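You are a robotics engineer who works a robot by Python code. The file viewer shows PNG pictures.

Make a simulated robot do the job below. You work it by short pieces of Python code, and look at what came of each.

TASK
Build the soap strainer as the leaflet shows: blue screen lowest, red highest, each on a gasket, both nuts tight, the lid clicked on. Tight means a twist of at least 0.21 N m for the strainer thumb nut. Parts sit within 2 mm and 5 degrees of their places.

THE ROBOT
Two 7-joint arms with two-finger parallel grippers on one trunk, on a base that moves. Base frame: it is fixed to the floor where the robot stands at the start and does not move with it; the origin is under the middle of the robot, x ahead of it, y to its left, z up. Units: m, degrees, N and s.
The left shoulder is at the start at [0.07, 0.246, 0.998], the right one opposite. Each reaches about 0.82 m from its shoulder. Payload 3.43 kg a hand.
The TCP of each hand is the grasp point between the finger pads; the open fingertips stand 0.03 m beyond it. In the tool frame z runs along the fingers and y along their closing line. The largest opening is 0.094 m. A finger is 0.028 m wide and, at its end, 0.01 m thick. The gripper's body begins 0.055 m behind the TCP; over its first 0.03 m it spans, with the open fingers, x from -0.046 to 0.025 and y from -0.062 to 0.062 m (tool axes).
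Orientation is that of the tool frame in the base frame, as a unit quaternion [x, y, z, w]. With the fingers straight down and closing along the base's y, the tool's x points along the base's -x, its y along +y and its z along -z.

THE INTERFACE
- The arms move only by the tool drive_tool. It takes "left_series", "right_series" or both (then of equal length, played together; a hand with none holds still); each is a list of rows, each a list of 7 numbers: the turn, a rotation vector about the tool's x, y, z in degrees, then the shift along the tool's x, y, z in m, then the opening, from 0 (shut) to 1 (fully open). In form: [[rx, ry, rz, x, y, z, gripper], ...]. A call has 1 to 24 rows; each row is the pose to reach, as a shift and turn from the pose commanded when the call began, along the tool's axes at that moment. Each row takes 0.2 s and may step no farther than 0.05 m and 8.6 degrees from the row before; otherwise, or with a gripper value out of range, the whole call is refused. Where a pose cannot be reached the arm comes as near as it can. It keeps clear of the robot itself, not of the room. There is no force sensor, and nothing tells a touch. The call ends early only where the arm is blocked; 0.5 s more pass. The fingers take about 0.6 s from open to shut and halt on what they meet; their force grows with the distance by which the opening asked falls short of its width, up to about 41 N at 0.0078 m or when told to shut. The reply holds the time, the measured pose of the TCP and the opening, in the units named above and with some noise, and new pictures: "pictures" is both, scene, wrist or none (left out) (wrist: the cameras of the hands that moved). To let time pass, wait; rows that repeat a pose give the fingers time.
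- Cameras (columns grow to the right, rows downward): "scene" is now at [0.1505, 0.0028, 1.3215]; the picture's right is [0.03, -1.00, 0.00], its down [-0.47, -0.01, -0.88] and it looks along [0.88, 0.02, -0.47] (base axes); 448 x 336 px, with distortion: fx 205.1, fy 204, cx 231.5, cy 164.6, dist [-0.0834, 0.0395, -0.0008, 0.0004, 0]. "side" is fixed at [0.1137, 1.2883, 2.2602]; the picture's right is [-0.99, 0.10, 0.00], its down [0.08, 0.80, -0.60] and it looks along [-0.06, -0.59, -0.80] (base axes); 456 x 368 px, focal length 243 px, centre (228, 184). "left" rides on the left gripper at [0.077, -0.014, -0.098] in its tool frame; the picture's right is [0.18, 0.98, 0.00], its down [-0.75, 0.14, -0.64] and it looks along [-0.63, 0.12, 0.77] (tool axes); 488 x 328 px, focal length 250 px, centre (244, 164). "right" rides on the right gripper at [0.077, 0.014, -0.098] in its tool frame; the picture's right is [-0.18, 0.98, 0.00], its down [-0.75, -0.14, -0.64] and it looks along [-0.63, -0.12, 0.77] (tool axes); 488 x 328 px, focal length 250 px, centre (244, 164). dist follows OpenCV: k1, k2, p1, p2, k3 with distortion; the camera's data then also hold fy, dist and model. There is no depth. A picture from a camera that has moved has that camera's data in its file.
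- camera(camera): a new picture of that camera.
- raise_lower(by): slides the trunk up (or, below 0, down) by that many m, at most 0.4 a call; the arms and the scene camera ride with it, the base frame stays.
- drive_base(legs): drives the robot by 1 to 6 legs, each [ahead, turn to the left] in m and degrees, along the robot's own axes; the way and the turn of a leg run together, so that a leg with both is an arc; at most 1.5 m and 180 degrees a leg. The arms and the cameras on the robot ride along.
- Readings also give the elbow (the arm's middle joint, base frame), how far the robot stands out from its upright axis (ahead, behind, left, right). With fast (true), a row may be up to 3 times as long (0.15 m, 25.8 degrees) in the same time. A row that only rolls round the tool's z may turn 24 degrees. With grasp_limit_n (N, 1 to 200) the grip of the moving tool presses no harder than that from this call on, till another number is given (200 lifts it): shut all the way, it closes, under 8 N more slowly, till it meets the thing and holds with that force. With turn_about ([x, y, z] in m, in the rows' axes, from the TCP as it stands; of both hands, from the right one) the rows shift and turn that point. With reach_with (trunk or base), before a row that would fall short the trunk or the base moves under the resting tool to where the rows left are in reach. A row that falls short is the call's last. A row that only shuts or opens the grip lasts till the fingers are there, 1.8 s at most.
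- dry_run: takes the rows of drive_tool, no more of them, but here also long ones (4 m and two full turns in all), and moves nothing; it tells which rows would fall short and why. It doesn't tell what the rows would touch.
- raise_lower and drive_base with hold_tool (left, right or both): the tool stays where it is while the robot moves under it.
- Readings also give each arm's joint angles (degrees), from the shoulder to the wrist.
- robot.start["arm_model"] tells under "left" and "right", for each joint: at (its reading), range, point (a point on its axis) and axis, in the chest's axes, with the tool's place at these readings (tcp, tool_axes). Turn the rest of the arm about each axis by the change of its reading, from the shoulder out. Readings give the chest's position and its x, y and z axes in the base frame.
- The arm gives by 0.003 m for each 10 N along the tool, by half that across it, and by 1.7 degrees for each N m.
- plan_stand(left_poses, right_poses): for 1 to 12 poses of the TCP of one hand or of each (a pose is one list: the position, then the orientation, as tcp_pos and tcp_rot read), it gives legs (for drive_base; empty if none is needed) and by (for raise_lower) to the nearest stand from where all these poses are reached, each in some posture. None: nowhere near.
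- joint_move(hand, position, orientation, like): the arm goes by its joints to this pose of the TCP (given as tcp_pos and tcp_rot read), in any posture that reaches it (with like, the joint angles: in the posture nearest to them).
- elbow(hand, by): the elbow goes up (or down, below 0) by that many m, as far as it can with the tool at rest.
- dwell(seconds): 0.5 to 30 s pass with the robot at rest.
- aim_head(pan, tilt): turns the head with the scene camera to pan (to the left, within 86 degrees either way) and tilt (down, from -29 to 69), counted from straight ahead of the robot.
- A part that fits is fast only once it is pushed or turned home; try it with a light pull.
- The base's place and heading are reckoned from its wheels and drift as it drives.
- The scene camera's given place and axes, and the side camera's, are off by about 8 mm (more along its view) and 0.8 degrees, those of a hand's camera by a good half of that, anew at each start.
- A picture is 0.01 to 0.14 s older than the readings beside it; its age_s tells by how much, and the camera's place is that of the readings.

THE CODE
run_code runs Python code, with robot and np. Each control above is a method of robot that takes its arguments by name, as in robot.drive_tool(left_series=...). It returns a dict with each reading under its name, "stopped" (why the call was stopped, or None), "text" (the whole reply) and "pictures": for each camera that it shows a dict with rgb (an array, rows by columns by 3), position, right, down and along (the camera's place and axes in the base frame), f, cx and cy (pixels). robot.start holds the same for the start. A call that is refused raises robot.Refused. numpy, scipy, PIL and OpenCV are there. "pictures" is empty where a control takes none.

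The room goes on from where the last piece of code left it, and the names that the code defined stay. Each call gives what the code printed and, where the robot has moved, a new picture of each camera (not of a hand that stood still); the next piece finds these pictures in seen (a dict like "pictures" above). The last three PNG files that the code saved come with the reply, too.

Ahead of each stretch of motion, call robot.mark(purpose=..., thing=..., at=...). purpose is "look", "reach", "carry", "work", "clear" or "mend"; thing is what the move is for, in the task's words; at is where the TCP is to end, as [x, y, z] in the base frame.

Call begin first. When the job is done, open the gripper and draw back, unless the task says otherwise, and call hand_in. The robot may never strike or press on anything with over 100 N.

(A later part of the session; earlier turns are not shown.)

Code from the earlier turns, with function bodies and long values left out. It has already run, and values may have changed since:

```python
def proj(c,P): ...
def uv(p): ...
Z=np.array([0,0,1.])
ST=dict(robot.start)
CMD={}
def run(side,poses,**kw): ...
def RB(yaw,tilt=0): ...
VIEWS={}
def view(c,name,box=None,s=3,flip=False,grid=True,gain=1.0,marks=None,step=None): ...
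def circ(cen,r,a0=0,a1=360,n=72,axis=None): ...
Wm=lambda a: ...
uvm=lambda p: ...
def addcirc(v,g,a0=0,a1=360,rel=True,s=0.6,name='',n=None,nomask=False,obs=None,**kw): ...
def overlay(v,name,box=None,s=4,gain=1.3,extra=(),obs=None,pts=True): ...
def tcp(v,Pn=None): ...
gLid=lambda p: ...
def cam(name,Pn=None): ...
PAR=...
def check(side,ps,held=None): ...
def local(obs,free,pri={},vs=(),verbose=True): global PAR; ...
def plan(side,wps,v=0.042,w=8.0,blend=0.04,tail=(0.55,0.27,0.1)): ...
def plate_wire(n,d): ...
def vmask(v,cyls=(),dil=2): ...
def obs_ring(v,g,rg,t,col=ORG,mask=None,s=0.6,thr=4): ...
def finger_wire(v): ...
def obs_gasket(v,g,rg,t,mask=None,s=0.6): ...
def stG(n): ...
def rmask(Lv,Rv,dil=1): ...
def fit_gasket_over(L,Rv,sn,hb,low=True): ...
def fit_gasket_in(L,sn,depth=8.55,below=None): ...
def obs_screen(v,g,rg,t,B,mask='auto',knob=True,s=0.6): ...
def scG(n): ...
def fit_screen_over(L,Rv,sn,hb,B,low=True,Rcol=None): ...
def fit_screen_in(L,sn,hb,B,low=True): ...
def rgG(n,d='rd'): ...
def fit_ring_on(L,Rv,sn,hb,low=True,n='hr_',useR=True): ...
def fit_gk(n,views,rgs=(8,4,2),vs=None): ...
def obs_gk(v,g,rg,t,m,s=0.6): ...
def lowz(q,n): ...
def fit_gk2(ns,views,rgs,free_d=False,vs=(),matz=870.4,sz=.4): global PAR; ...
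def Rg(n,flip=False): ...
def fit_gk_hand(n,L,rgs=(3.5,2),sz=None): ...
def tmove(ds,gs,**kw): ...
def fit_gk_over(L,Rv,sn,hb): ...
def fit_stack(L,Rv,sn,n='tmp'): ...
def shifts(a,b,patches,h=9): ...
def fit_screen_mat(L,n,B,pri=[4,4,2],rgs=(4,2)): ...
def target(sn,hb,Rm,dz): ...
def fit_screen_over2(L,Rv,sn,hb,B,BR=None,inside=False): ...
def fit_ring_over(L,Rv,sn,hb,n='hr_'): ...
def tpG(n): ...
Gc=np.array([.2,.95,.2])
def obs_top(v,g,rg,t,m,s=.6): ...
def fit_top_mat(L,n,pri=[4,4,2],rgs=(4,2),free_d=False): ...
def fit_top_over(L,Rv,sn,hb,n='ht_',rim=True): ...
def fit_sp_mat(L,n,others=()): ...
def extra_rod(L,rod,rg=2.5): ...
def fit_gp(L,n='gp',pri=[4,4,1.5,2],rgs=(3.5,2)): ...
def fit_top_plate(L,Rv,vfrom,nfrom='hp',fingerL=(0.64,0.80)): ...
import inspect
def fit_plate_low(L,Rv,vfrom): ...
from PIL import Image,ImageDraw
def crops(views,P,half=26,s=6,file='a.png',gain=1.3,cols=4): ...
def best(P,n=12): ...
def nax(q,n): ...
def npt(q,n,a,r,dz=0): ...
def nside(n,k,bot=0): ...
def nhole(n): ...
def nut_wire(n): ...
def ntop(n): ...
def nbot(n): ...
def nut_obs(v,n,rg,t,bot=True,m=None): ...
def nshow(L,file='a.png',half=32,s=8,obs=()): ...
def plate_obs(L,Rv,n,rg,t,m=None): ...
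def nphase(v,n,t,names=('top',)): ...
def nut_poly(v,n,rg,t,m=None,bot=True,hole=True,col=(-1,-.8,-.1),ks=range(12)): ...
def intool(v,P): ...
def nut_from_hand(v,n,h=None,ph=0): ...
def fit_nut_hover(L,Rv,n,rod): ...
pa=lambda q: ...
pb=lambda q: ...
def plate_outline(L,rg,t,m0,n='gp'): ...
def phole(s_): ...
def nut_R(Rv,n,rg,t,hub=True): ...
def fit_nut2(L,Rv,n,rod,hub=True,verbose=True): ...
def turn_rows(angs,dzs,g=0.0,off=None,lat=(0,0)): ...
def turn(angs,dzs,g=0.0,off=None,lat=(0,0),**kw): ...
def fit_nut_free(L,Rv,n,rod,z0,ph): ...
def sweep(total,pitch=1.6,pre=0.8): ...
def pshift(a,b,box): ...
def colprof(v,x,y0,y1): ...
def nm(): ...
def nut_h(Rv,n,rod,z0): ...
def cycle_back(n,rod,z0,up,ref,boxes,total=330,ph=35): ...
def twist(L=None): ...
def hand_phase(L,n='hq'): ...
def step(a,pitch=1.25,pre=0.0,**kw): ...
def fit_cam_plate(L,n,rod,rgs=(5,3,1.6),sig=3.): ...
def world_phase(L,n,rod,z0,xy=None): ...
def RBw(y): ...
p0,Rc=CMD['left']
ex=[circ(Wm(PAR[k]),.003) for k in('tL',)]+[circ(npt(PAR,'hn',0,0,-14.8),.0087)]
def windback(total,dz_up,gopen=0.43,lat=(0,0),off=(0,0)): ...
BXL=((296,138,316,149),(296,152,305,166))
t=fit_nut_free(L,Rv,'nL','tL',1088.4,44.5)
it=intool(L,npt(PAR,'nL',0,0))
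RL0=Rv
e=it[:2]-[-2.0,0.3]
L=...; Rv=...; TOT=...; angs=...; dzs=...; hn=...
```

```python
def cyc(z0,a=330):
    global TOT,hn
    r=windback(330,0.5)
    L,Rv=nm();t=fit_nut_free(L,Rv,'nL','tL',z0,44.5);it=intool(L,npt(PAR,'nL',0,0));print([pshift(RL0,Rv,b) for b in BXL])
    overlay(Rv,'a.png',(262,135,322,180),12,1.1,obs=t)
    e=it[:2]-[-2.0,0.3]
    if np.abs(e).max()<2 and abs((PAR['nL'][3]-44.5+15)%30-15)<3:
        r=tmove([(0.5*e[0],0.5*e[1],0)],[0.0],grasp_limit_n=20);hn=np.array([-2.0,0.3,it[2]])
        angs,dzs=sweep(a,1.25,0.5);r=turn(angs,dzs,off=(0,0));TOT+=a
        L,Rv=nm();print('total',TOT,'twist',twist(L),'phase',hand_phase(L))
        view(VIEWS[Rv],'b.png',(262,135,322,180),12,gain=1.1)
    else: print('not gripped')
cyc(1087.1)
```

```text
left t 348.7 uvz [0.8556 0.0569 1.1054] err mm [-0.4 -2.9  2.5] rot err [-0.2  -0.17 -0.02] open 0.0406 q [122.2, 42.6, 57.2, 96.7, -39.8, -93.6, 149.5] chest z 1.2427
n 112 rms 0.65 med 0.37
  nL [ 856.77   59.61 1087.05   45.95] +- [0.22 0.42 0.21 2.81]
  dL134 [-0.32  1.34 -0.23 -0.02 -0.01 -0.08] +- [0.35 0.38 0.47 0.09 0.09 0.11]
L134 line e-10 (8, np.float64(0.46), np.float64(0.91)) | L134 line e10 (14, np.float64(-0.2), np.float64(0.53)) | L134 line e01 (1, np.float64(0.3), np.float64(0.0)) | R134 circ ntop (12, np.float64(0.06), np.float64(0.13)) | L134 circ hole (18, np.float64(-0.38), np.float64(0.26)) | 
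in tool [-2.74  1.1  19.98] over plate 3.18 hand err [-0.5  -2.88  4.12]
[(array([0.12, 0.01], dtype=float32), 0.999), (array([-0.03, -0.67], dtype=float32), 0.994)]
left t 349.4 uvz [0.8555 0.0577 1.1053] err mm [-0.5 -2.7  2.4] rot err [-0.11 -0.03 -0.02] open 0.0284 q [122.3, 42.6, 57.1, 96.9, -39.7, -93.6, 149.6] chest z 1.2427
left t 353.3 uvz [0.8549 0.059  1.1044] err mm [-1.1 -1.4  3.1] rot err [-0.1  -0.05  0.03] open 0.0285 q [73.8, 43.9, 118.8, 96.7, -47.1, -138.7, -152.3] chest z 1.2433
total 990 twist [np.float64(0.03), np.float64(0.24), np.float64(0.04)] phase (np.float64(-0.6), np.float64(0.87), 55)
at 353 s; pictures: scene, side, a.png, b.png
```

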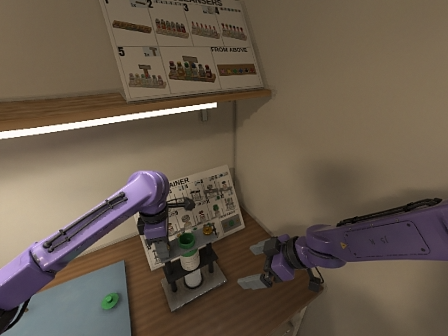

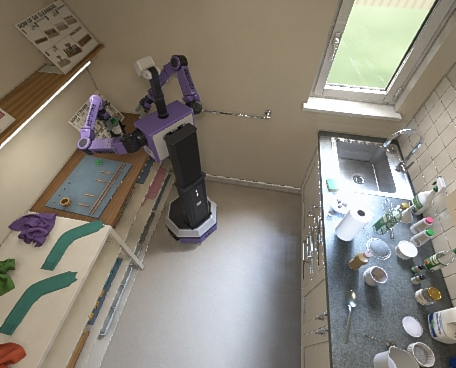

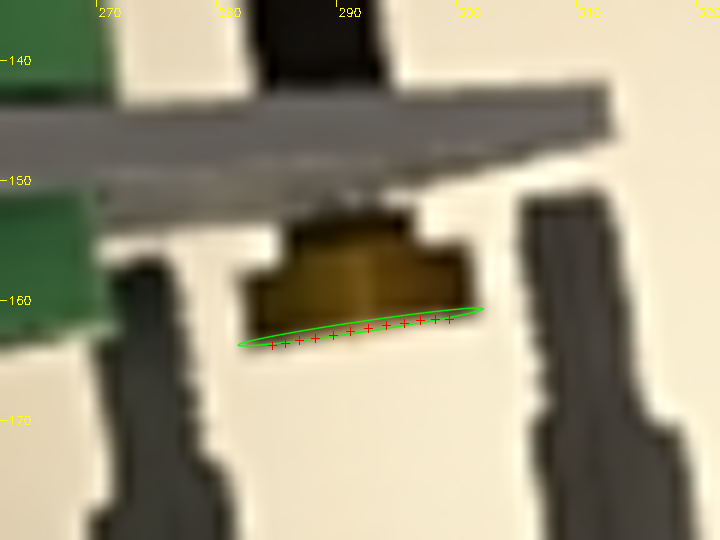

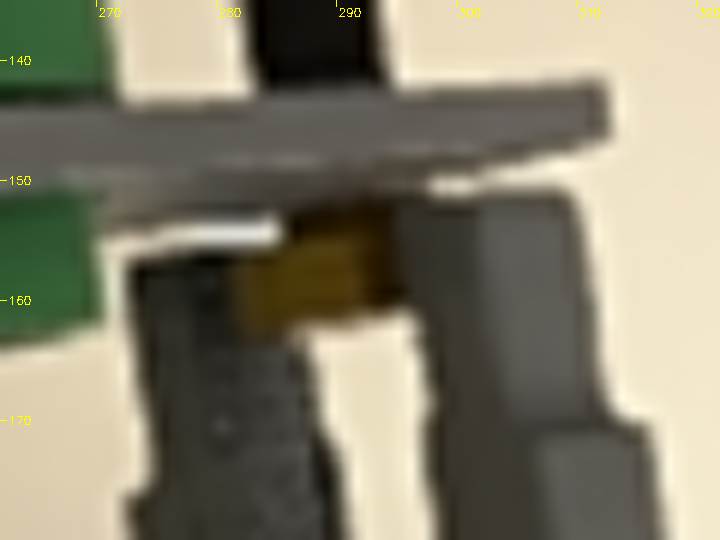

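```python
cyc(1085.95)
```

```text
left t 357.7 uvz [0.8554 0.0606 1.1049] err mm [-0.6  0.2  3.1] rot err [ 0.03 -0.11  0.21] open 0.0404 q [122.0, 42.9, 57.5, 97.0, -39.9, -94.0, 149.9] chest z 1.2421
n 129 rms 0.43 med 0.23
  nL [ 857.25   59.57 1085.66   45.37] +- [0.17 0.35 0.22 2.51]
  dL136 [-0.92  0.36  0.92 -0.01 -0.01 -0.07] +- [0.33 0.31 0.41 0.08 0.09 0.1 ]
L136 line e-10 (18, np.float64(-0.01), np.float64(0.22)) | L136 line e10 (12, np.float64(-0.03), np.float64(0.17)) | L136 line e01 (2, np.float64(0.17), np.float64(0.08)) | R136 circ ntop (12, np.float64(0.06), np.float64(0.14)) | L136 circ hole (20, np.float64(-0.47), np.float64(0.28)) | 
in tool [-1.33 -0.54 19.74] over plate 1.8 hand err [-0.14 -1.35  3.64]
[(array([ 0.13, -0.04], dtype=float32), 0.998), (array([-0.02, -1.44], dtype=float32), 0.982)]
left t 358.6 uvz [0.8562 0.0598 1.104 ] err mm [ 0.2 -0.   2.2] rot err [ 0.03 -0.11  0.09] open 0.0284 q [121.9, 42.7, 57.5, 96.7, -39.9, -93.9, 149.8] chest z 1.2422
left t 362.5 uvz [0.8569 0.0589 1.103 ] err mm [ 0.8 -1.   2.9] rot err [ 0.05 -0.1   0.19] open 0.0284 q [73.8, 44.0, 118.7, 96.8, -47.1, -138.7, -152.3] chest z 1.2428
total 1320 twist [np.float64(0.19), np.float64(0.22), np.float64(0.14)] phase (np.float64(-0.7), np.float64(1.06), 54)
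at 362 s; pictures: scene, side, a.png, b.png
```

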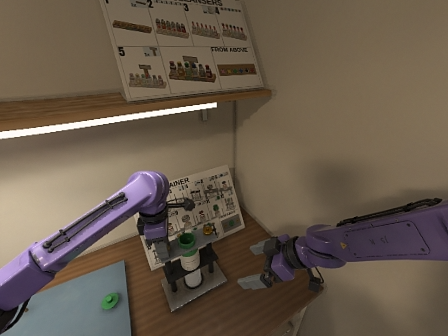

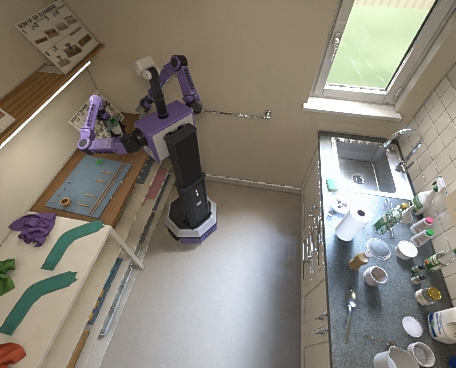

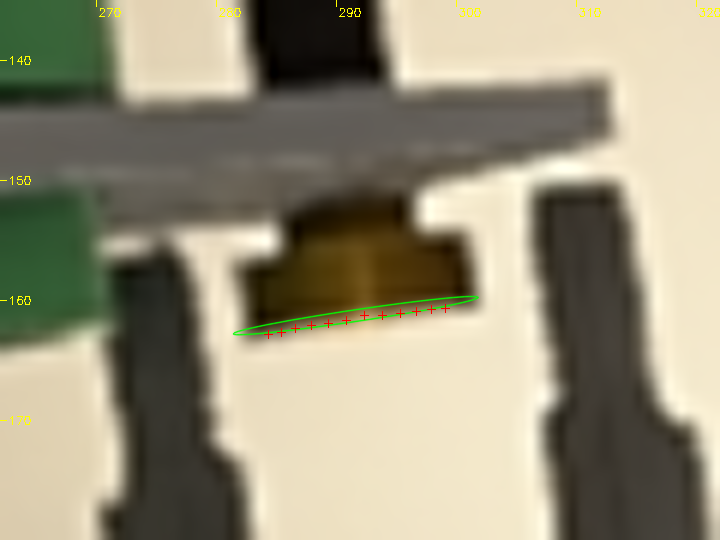

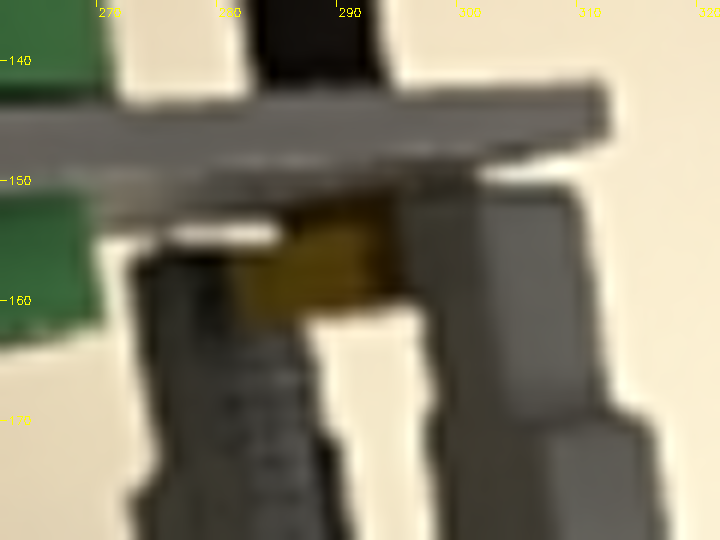

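```python
cyc(1084.7,80)
```

```text
left t 366.6 uvz [0.8558 0.0568 1.1044] err mm [-0.2 -3.1  3.8] rot err [-0.03  0.11  0.09] open 0.0406 q [121.7, 42.7, 57.6, 96.7, -40.0, -93.7, 149.6] chest z 1.2414
n 110 rms 0.69 med 0.4
  nL [ 856.42   59.68 1084.55   44.46] +- [0.23 0.39 0.23 2.92]
  dL138 [ 0.14  1.31 -0.13 -0.09 -0.03  0.13] +- [0.32 0.5  0.41 0.15 0.09 0.15]
L138 line e-10 (16, np.float64(0.03), np.float64(0.47)) | L138 line e10 (8, np.float64(-0.34), np.float64(0.83)) | L138 line e01 (2, np.float64(0.45), np.float64(0.17)) | R138 circ ntop (11, np.float64(0.01), np.float64(0.14)) | L138 circ hole (16, np.float64(-0.28), np.float64(0.31)) | 
in tool [-2.74  0.95 20.94] over plate 0.68 hand err [-0.9  -2.74  4.88]
[(array([ 0.15, -0.03], dtype=float32), 0.999), (array([-0.11, -2.18], dtype=float32), 0.958)]
left t 367.6 uvz [0.8562 0.0584 1.1042] err mm [ 0.1 -1.9  3.6] rot err [-0.03  0.11  0.09] open 0.0286 q [121.7, 42.9, 57.6, 96.8, -40.0, -93.7, 149.6] chest z 1.2414
left t 369.1 uvz [0.8562 0.0588 1.1039] err mm [ 0.1 -1.6  4.1] rot err [-0.15 -0.05  0.08] open 0.0286 q [109.9, 46.8, 73.1, 96.9, -44.2, -104.2, 76.8] chest z 1.2414
total 1400 twist [np.float64(0.08), np.float64(0.15), np.float64(0.06)] phase (np.float64(0.7), np.float64(0.8), 56)
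at 369 s; pictures: scene, left, side, a.png, b.png
```

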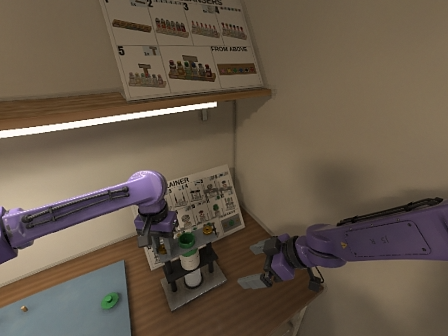

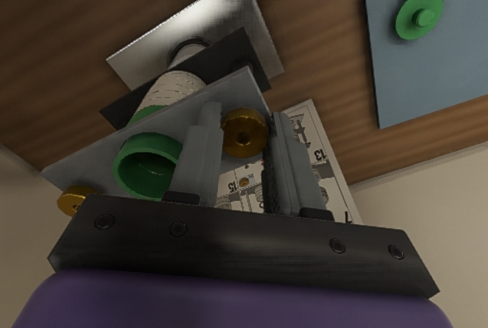

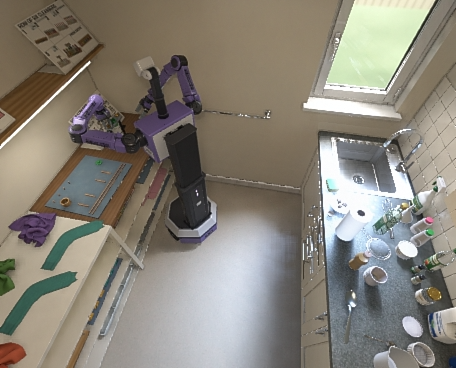

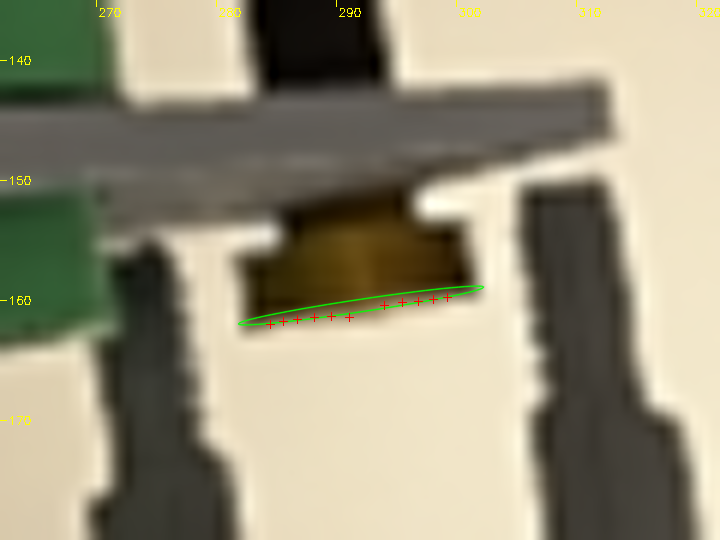

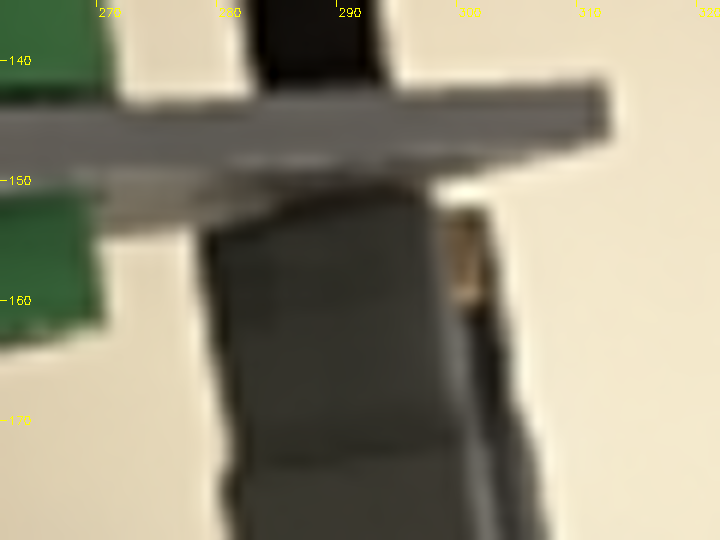

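```python
for a in (28,18,18,18,18,18,18):
    r=turn([a*0.6,a],[0.6*1.25*a/360,1.25*a/360],off=(0,0));TOT+=a
    L,Rv=nm();tw=twist(L);ph=hand_phase(L);print('total',TOT,'twist',tw,'phase',ph,'open',ST['left_opening'])
    if np.mean(tw)>0.35 or abs(ph[0])>3 or ST['left_opening']>0.0291: break
overlay(L,'c.png',(200,80,300,170),8,1.8,obs=[],extra=nut_wire('hq'));view(VIEWS[Rv],'b.png',(262,135,322,180),12,gain=1.1)
```

```text
left t 369.9 uvz [0.8562 0.0589 1.1038] err mm [ 0.1 -1.5  4.1] rot err [-0.09  0.07  0.04] open 0.0286 q [106.9, 47.3, 77.3, 96.7, -44.5, -107.2, 50.5] chest z 1.2389
total 1428 twist [np.float64(0.04), np.float64(0.11), np.float64(0.04)] phase (np.float64(-0.4), np.float64(0.55), 56) open 0.0286
left t 370.8 uvz [0.8563 0.0588 1.1037] err mm [ 0.3 -1.5  4. ] rot err [-0.16  0.01  0.36] open 0.0286 q [103.7, 47.7, 81.0, 96.7, -45.4, -109.5, 34.1] chest z 1.2407
total 1446 twist [np.float64(0.36), np.float64(0.28), np.float64(0.36)] phase (np.float64(0.6), np.float64(0.18), 58) open 0.0286
left t 371.7 uvz [0.8551 0.0597 1.1035] err mm [-1.  -0.6  3.9] rot err [-0.32  0.08  0.65] open 0.0286 q [102.2, 48.1, 82.9, 97.0, -46.0, -110.4, 17.2] chest z 1.2406
total 1464 twist [np.float64(0.65), np.float64(0.74), np.float64(0.67)] phase (np.float64(2.1), np.float64(0.75), 56) open 0.0286
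at 372 s; pictures: scene, left, side, c.png, b.png
```

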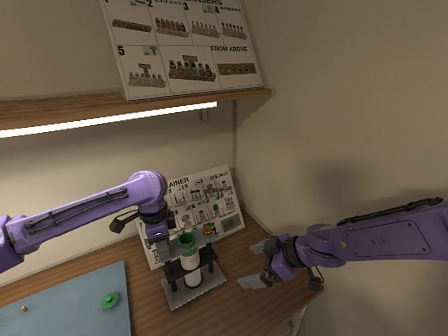

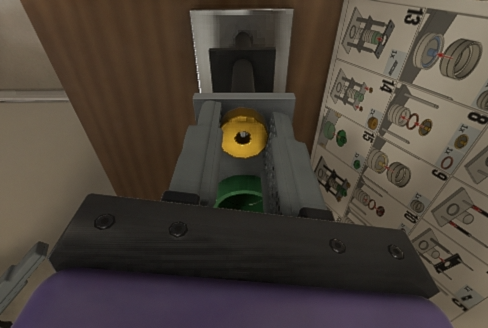

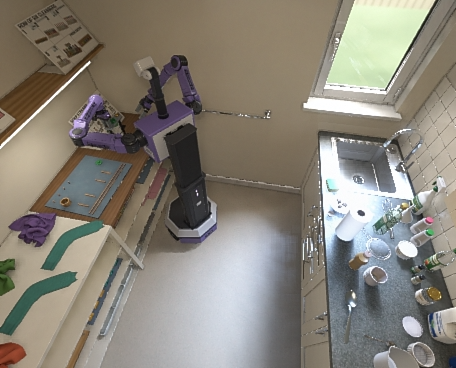

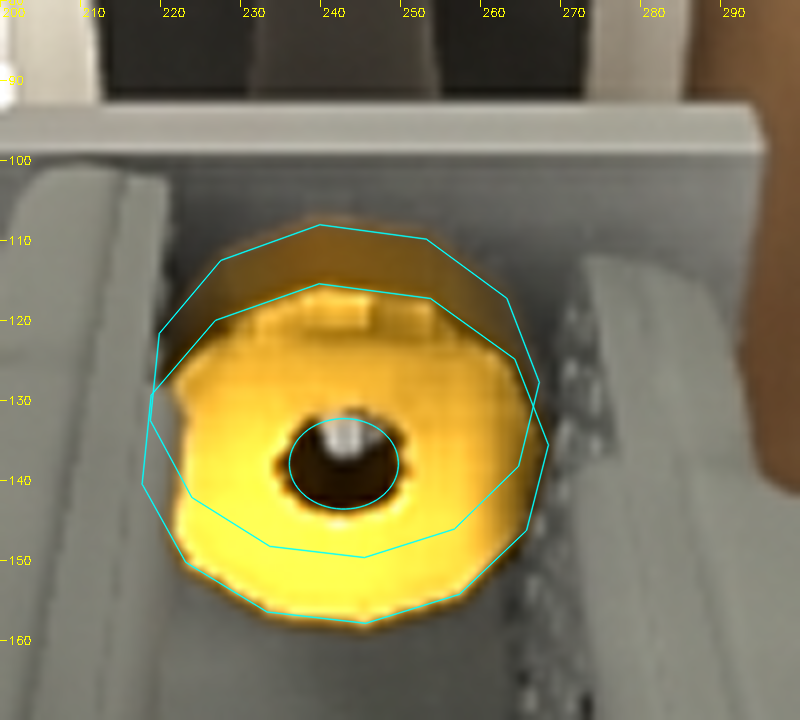

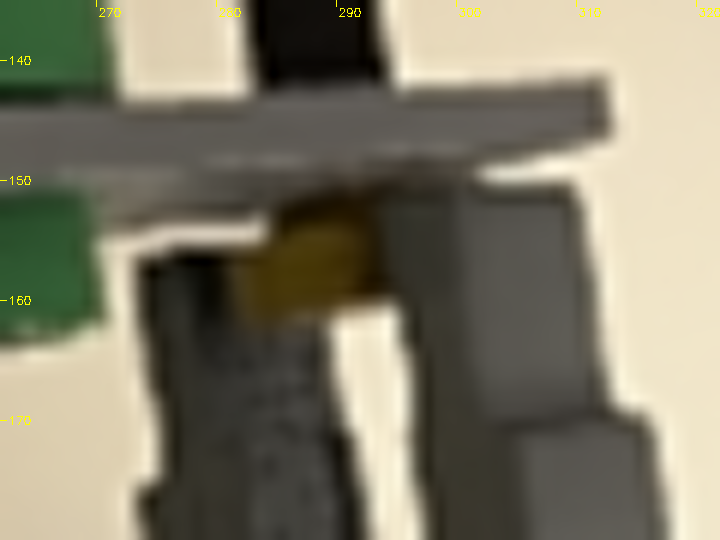

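```python
r=turn([3,6],[0,0],off=(0,0));TOT+=6
L,Rv=nm();print('total',TOT,'twist',twist(L),'phase',hand_phase(L),'open',ST['left_opening'])
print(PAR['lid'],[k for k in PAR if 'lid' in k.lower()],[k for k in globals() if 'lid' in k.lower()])
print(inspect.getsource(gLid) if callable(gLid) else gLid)
PL=Wm([915.3,252,882]);vs=best(PL,12);print(vs);crops(vs,PL,50,3,'a.png',gain=1.2)
```

```text
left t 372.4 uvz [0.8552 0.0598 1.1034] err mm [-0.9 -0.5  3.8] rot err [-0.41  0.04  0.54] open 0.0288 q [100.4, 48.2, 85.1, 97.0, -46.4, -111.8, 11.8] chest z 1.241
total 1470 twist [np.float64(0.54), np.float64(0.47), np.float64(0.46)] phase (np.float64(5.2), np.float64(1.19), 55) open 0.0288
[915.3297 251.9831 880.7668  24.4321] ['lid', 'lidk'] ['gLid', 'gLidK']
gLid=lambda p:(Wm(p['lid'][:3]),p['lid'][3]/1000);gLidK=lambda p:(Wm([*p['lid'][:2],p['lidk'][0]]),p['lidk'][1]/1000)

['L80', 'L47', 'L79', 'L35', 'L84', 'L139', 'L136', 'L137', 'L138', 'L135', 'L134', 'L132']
at 372 s; pictures: scene, left, side, a.png
```

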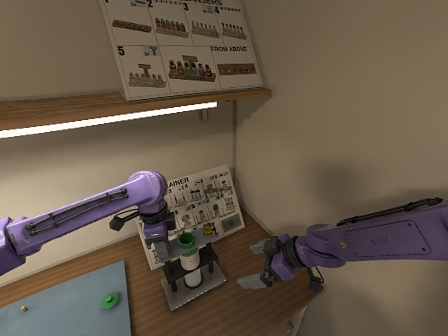

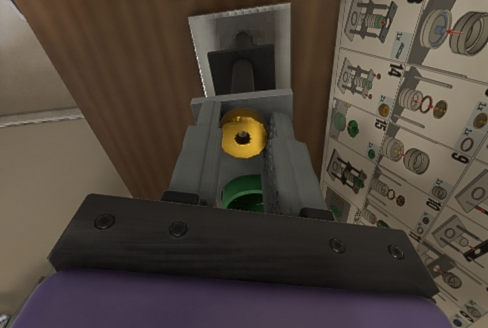

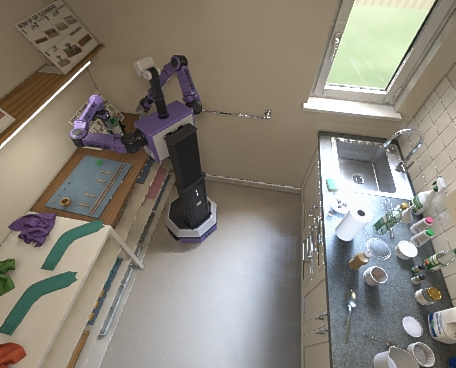

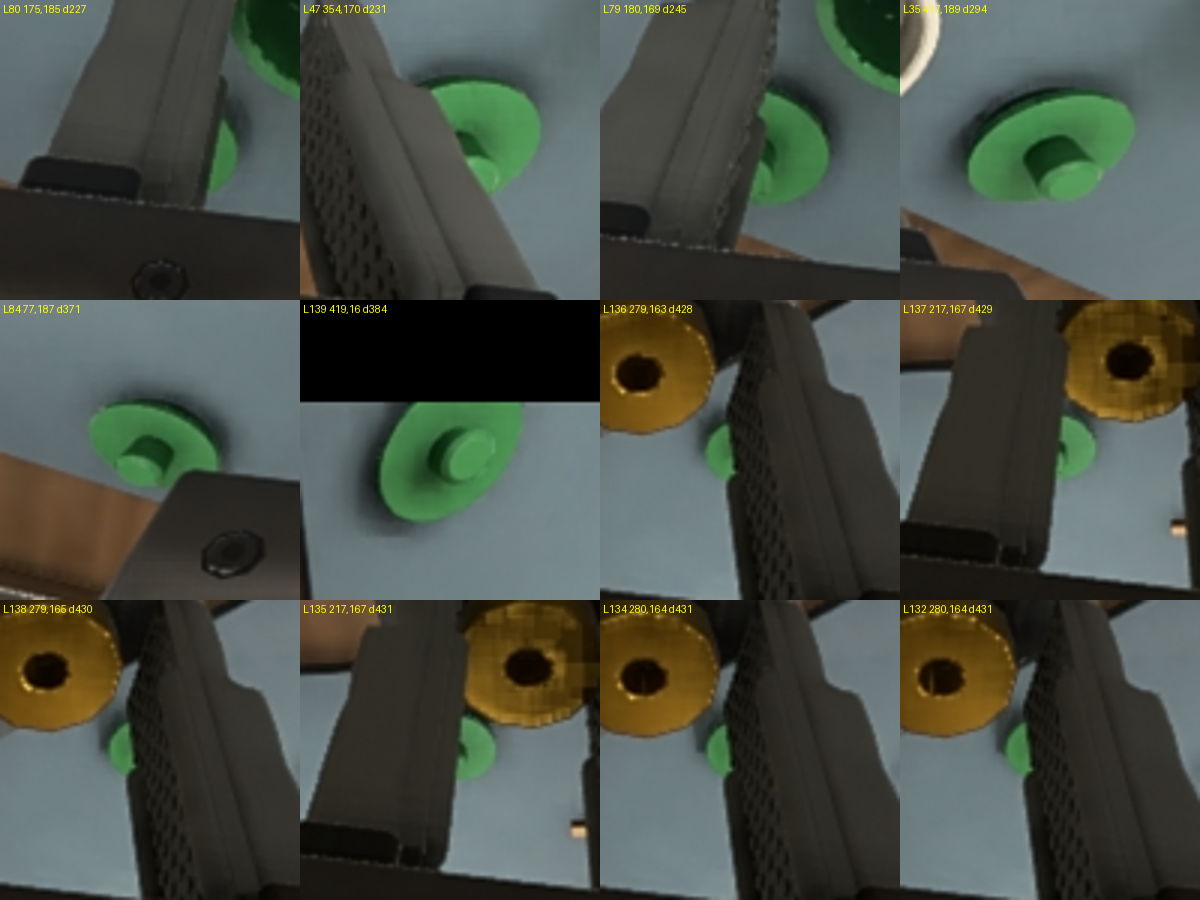

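```python
print(PAR['lidk'],Gc)
PAR['ld']=np.array([24.4,3.0,8.0,13.2])  # disc r, disc thickness, knob r, knob height
PAR['li']=np.array([915.3,252.,880.8,0.])
def lcirc(n,r,dz): return lambda q:(npt(q,n,0,0,dz(q)),r(q)/1000,npt(q,n,0,0,1000)-npt(q,n,0,0))
def lidG(n): return dict(top=lcirc(n,lambda q:q['ld'][0],lambda q:0),bot=lcirc(n,lambda q:q['ld'][0],lambda q:-q['ld'][1]),kt=lcirc(n,lambda q:q['ld'][2],lambda q:q['ld'][3]),kb=lcirc(n,lambda q:q['ld'][2],lambda q:0),
    ks=lambda q:(npt(q,n,0,0,0),npt(q,n,0,0,q['ld'][3]),q['ld'][2]/1000))
def lid_obs(v,n,rg,t,m=None):
    g=lidG(n);m=m or vmask(v,dil=2)
    addcirc(v,g['top'],-75,75,rng=rg,mask=m,obs=t,name='near',col=(-.3,-1,-.3),n=24,thr=4)
    addcirc(v,g['top'],95,150,rng=rg,mask=m,obs=t,name='far',col=(1,-.3,1),n=10,thr=3,s=1);addcirc(v,g['top'],210,265,rng=rg,mask=m,obs=t,name='far',col=(1,-.3,1),n=10,thr=3,s=1)
    addcirc(v,g['kt'],-60,60,rng=rg,mask=m,obs=t,name='kt',col=(-.3,-1,-.3),n=10,thr=4)
    addcirc(v,g['kb'],-60,60,rng=rg,mask=m,obs=t,name='kb',col=(.3,1,.3),n=10,thr=3)
VV=['L35','L47','L79','L84','L139']
for rg in(3,2,1.5):
    t=[]
    for v in VV: lid_obs(v,'li',rg,t)
    local(t,['li','ld'],{'li':([915.3,252,880.8,0],[3,3,3,1]),'ld':([24.4,3,8,13.2],[2,.01,2,3])},vs=VV,verbose=rg<2)
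def lid_wire(n): return [circ(*g(PAR)[:2],axis=g(PAR)[2]) for k,g in lidG(n).items() if k!='ks']
ims=[]
for v in('L35','L47','L84','L139'):
    x,y=proj(cam(v),npt(PAR,'li',0,0)[None])[0].astype(int);y=max(y,36);overlay(v,'t.png',(x-36,y-36,x+36,y+36),7,1.3,obs=t);ims.append(np.array(Image.open('t.png').convert('RGB')))
Image.fromarray(np.vstack([np.hstack(ims[:2]),np.hstack(ims[2:])])).save('a.png')
x,y=proj(cam('R127'),npt(PAR,'li',0,0)[None])[0].astype(int);overlay('R127','b.png',(x-25,y-18,x+25,y+18),16,1.2,obs=[],extra=lid_wire('li'))
```

```text
[894.2032   8.    ] [0.2  0.95 0.2 ]
n 232 rms 0.47 med 0.25
  dL35 [ 0.21 -0.29 -0.08  0.03  0.04 -0.02] +- [0.52 0.46 0.52 0.09 0.09 0.09]
  dL47 [-0.08 -0.09  0.01  0.   -0.01 -0.  ] +- [0.47 0.4  0.52 0.08 0.08 0.09]
  dL79 [-0.1  -0.01 -0.01  0.01 -0.01  0.  ] +- [0.45 0.42 0.54 0.08 0.08 0.09]
  ld [24.39  3.    7.59 10.96] +- [0.12 0.01 0.18 0.25]
  li [915.59 251.23 880.73  -0.  ] +- [0.46 0.44 0.58 1.  ]
  dL84 [-0.1   0.18 -0.16 -0.02 -0.04 -0.02] +- [0.51 0.46 0.56 0.08 0.08 0.09]
  dL139 [-0.08  0.17  0.23 -0.03 -0.04  0.  ] +- [0.5  0.5  0.57 0.08 0.09 0.08]
at 372 s; pictures: t.png, a.png, b.png
```

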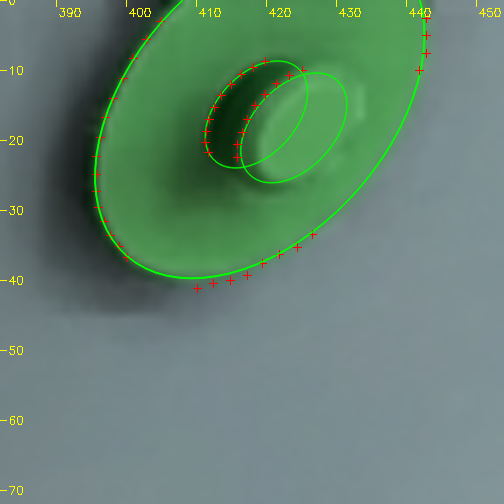

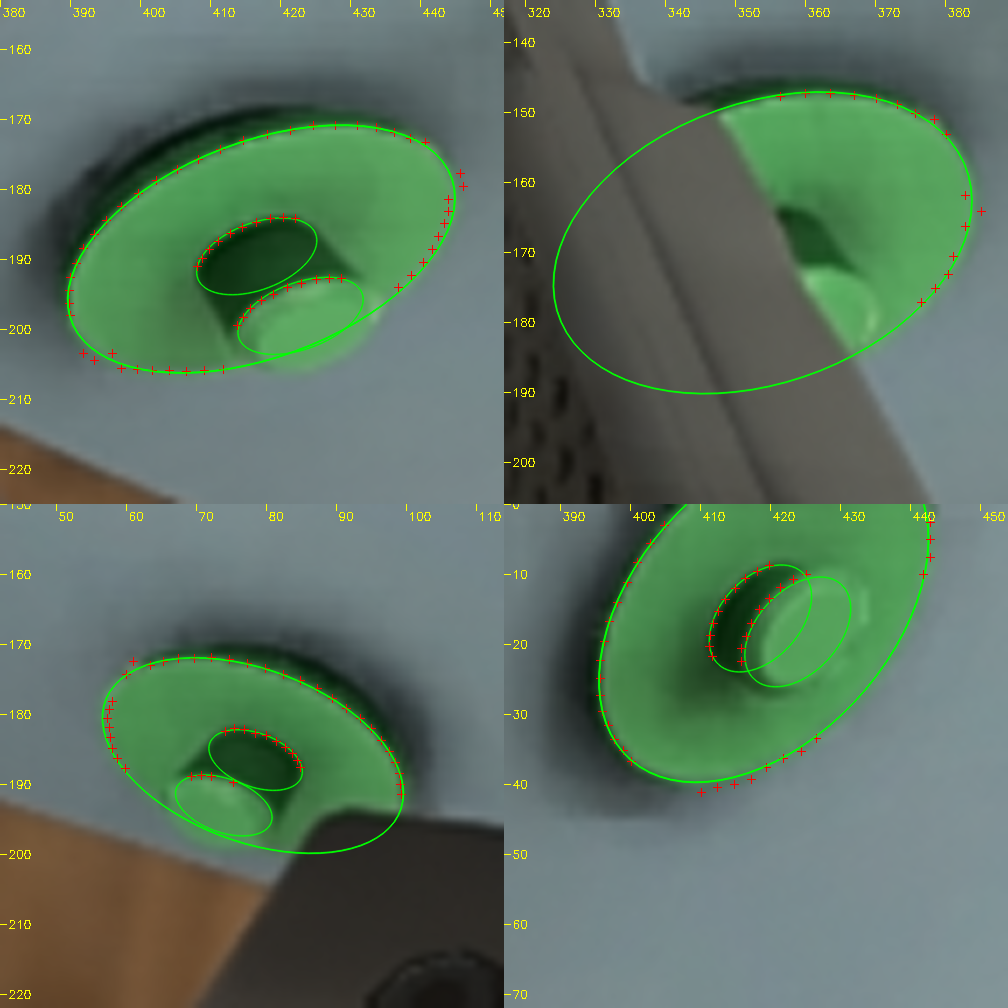

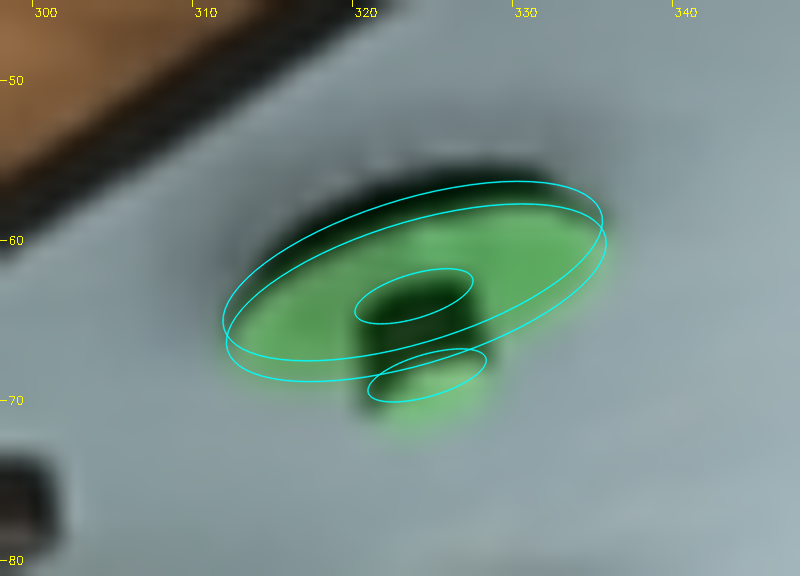

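```python
p0,Rc=CMD['left'];y0=np.degrees(np.arctan2(*uv(-Rc[:,0])[1::-1]));print(y0)
robot.mark(purpose='clear',thing='second brass thumb nut',at=list(map(float,p0+Z*0.026)))
r=run('left',[(p0,Rc,0.40),(p0+Z*0.001,Rc,0.43),(p0+Z*0.012,Rc,0.43),(p0+Wm([0,1,25]),RB(y0+2),0.43)])
hov=Wm([915.6+0.3,251.2+1.5,940])
ps=plan('left',[(Wm([875,140,1125]),RB(y0+16),0.42),(Wm([913,243,1000]),RB(-62),0.40),(hov,RB(-60),0.40)],blend=[0.05,0.05])
check('left',ps)
robot.mark(purpose='reach',thing='green lid',at=list(map(float,Wm([915.6,251.2,909]))))
r=run('left',ps)
L,Rv=nm()
for rg in(3,2,1.5):
    t=[]
    for v in VV+[L]: lid_obs(v,'li',rg,t)
    local(t,['li','ld'],{'li':([915.3,252,880.8,0],[3,3,3,1]),'ld':([24.4,3,8,13.2],[2,.01,2,3])},vs=VV+[L],verbose=False)
print(L,PAR['li'],PAR['ld'],intool(L,npt(PAR,'li',0,0)),uvm(tcp(L)[0]-CMD['left'][0]))
overlay(L,'a.png',(190,55,300,155),8,1.3,obs=t)
view(VIEWS[Rv],'b.png',(170,125,330,185),6,gain=1.3)
```

```text
-105.5
left t 374.4 uvz [0.8558 0.0609 1.1289] err mm [-0.3 -0.5  4.3] rot err [-0.41  0.03  0.13] open 0.0408 q [104.3, 48.0, 84.1, 96.3, -42.3, -114.3, 14.5] chest z 1.2409
elbow low [ 719.  505. 1231.] elbow end [ 719.  505. 1231.] q end [ 89.  74.  73.  99. -68. -86.  22.] rods (np.float64(23.0), 0, 'L', 6)
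10 rows; every row is in reach
left t 376.9 uvz [0.9149 0.2503 0.9423] err mm [-1.  -2.4  2.3] rot err [-0.32 -0.04 -0.2 ] open 0.0377 q [91.6, 74.4, 70.8, 100.1, -67.8, -85.7, 22.6] chest z 1.2402
L144 [915.4345 251.5064 881.0285   0.    ] [24.5319  3.      7.9726 10.8172] [ 0.1137  0.5734 62.7415] [-1.0313 -1.1945  3.7702]
at 377 s; pictures: scene, left, side, a.png, b.png
```

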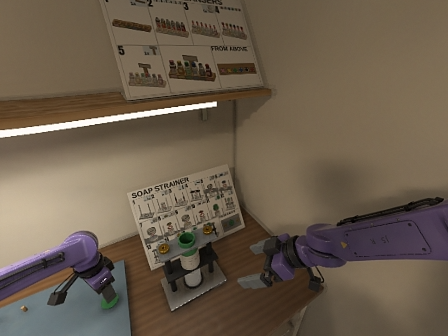

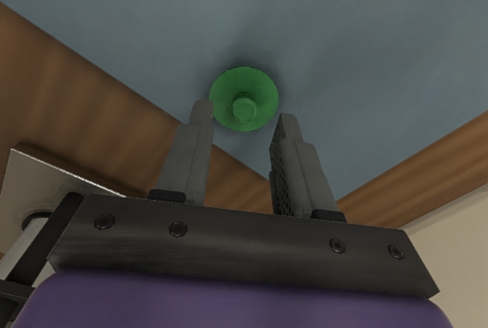

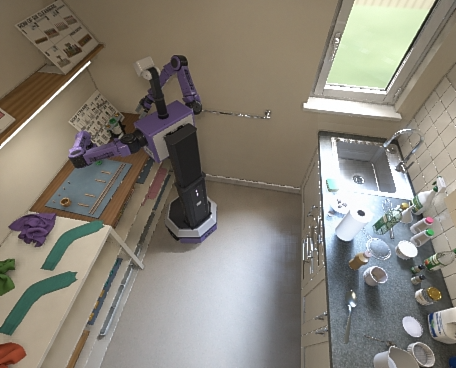

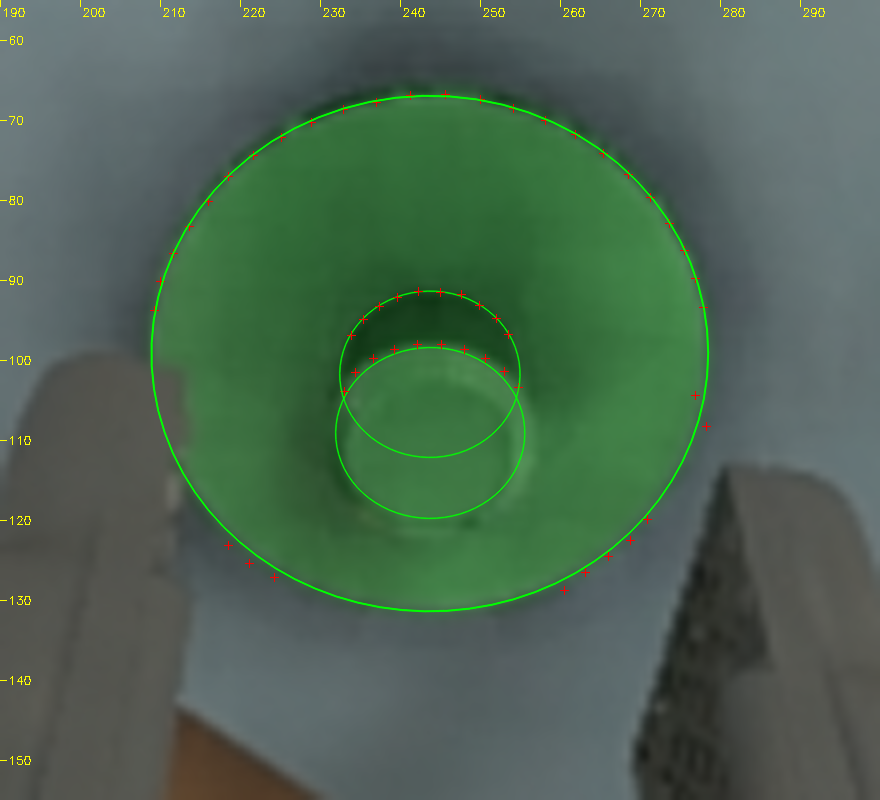

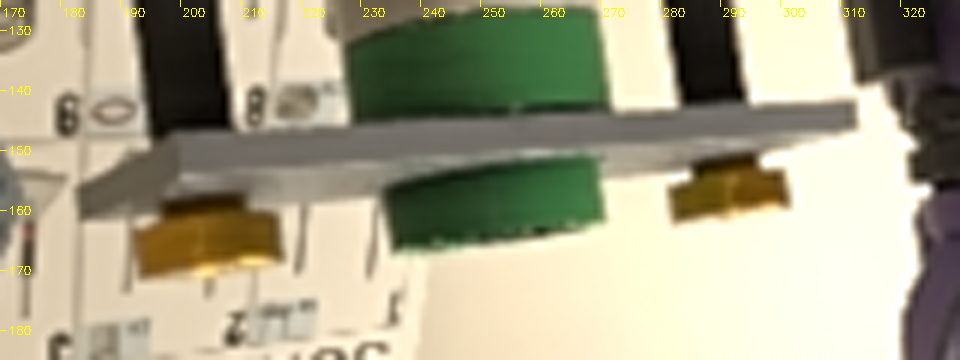

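```python
d=np.array([1.2,-0.2,31.3])
r=tmove([d*[0.7,0.7,0.3],d*[1,1,0.68],d*[1,1,0.92],d,d],[0.37,0.34,0.31,0.29,0.0],grasp_limit_n=30)
L,Rv=nm()
PAR['hl']=PAR['li'].copy()
for rg in(2.5,1.5):
    t=[];lid_obs(L,'hl',rg,t)
    local(t,['hl'],{'hl':(PAR['li'],[2,2,.3,1])},vs=[L],verbose=rg<2)
hl=intool(L,npt(PAR,'hl',0,0));print(hl)
overlay(L,'a.png',(190,70,300,170),8,1.5,obs=t,extra=finger_wire(L))
p0,Rc=CMD['left'];gt=PAR['gt'];print(gt)
tgt=Wm([gt[0],gt[1],1085+10+12+hl[2]-3.8])-Rc@np.r_[hl[:2],0]/1000+Wm([0.3,1.3,0])
ps=plan('left',[(p0+Z*0.06,Rc,0.0),(Wm([895,150,1140]),Rc,0.0),(tgt+Wm([3,15,14]),Rc,0.0),(tgt,Rc,0.0)],blend=[0.04,0.06,0.012])
check('left',ps,8);print([uvm(p).round(0).tolist() for p,_,_ in ps])
```

```text
left t 378.9 uvz [0.9159 0.2507 0.9126] err mm [ 0.8 -2.9  3.9] rot err [-0.16 -0.02  0.21] open 0.0162 q [87.0, 72.9, 71.4, 97.9, -70.8, -81.3, 21.1] chest z 1.2399
n 35 rms 0.34 med 0.23
  hl [916.44 250.83 881.03  -0.  ] +- [0.62 0.62 0.29 1.  ]
  dL145 [-0.02 -0.07 -0.04  0.01  0.    0.  ] +- [0.54 0.52 0.52 0.09 0.09 0.09]
[-1.6124  0.3519 32.3624]
[ 860.0145   -8.1255 1084.5759]
elbow low [ 720.  504. 1229.] elbow end [ 769.  317. 1312.] q end [ 108.   34.   79.   83.  -40. -111.   55.] rods (np.float64(32.9), 8, 'L', 6)
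13 rows; every row is in reach
[[915.0, 254.0, 931.0], [914.0, 249.0, 970.0], [911.0, 232.0, 1005.0], [907.0, 211.0, 1039.0], [903.0, 191.0, 1073.0], [899.0, 169.0, 1105.0], [892.0, 139.0, 1130.0], [884.0, 103.0, 1143.0], [875.0, 64.0, 1146.0], [866.0, 26.0, 1148.0], [861.0, 5.0, 1145.0], [860.0, -3.0, 1138.0], [859.0, -6.0, 1136.0]]
at 379 s; pictures: scene, left, side, a.png
```

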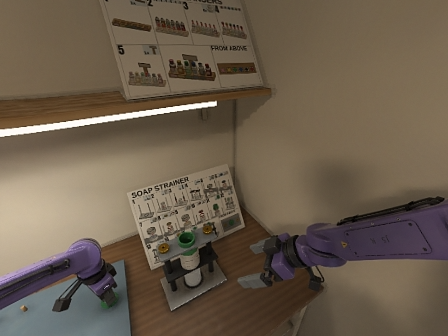

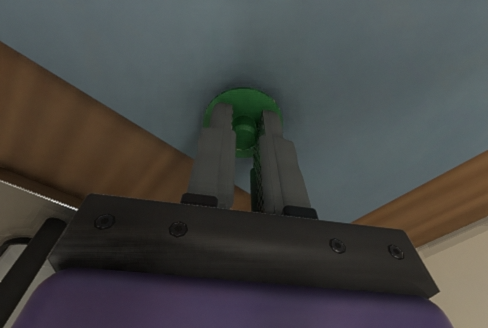

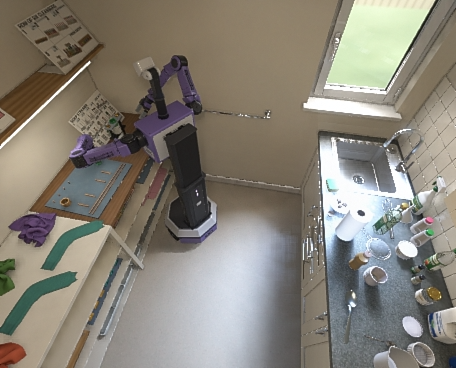

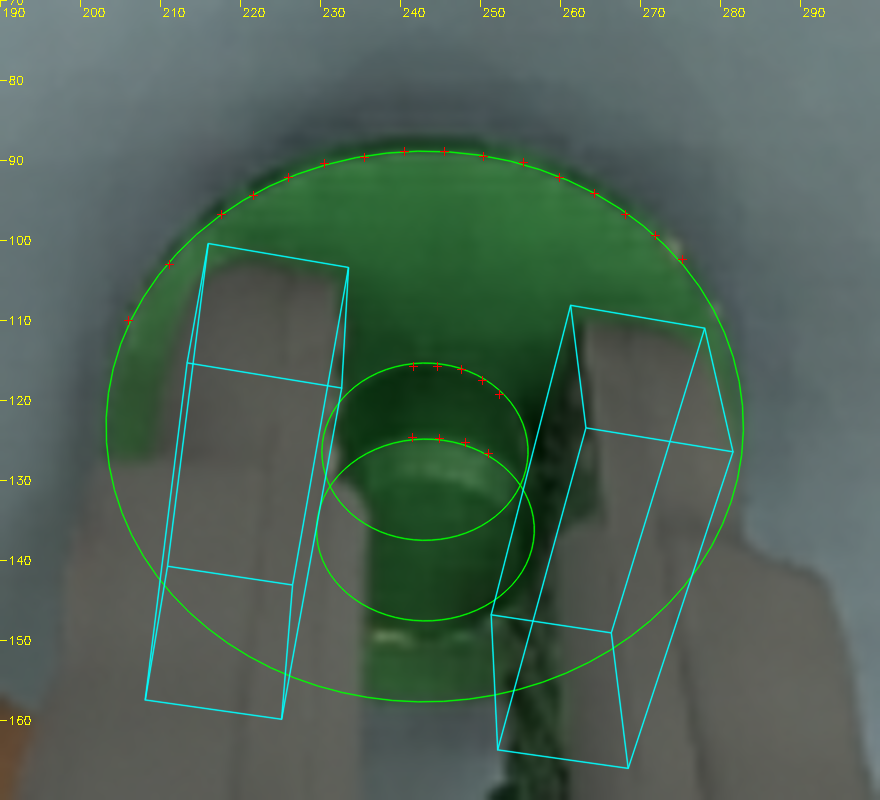

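```python
robot.mark(purpose='carry',thing='green lid',at=list(map(float,tgt-Z*0.018)))
r=run('left',ps)
L,Rv=nm();nut_from_hand(L,'hl',hl)
NG=tpG('gt')
ex=lid_wire('hl')+[circ(Wm(PAR['gt']),r_) for r_ in(.0243,.0209)]
overlay(Rv,'a.png',(220,145,290,200),14,1.1,obs=[],extra=ex)
overlay(L,'b.png',(170,45,320,175),7,1.6,obs=[],extra=ex+plate_wire('gp','pd'))
print(L,PAR['hl'])
```

```text
left t 382.0 uvz [ 0.8596 -0.0073  1.1373] err mm [ 0.4 -1.7  1.7] rot err [-0.16 -0.02  0.21] open 0.0163 q [106.6, 34.0, 80.5, 82.8, -40.2, -111.6, 56.1] chest z 1.2424
L146 [ 860.3019   -7.3978 1105.6802  -59.8443   -0.1305   -0.1471]
at 382 s; pictures: scene, left, side, a.png, b.png
```

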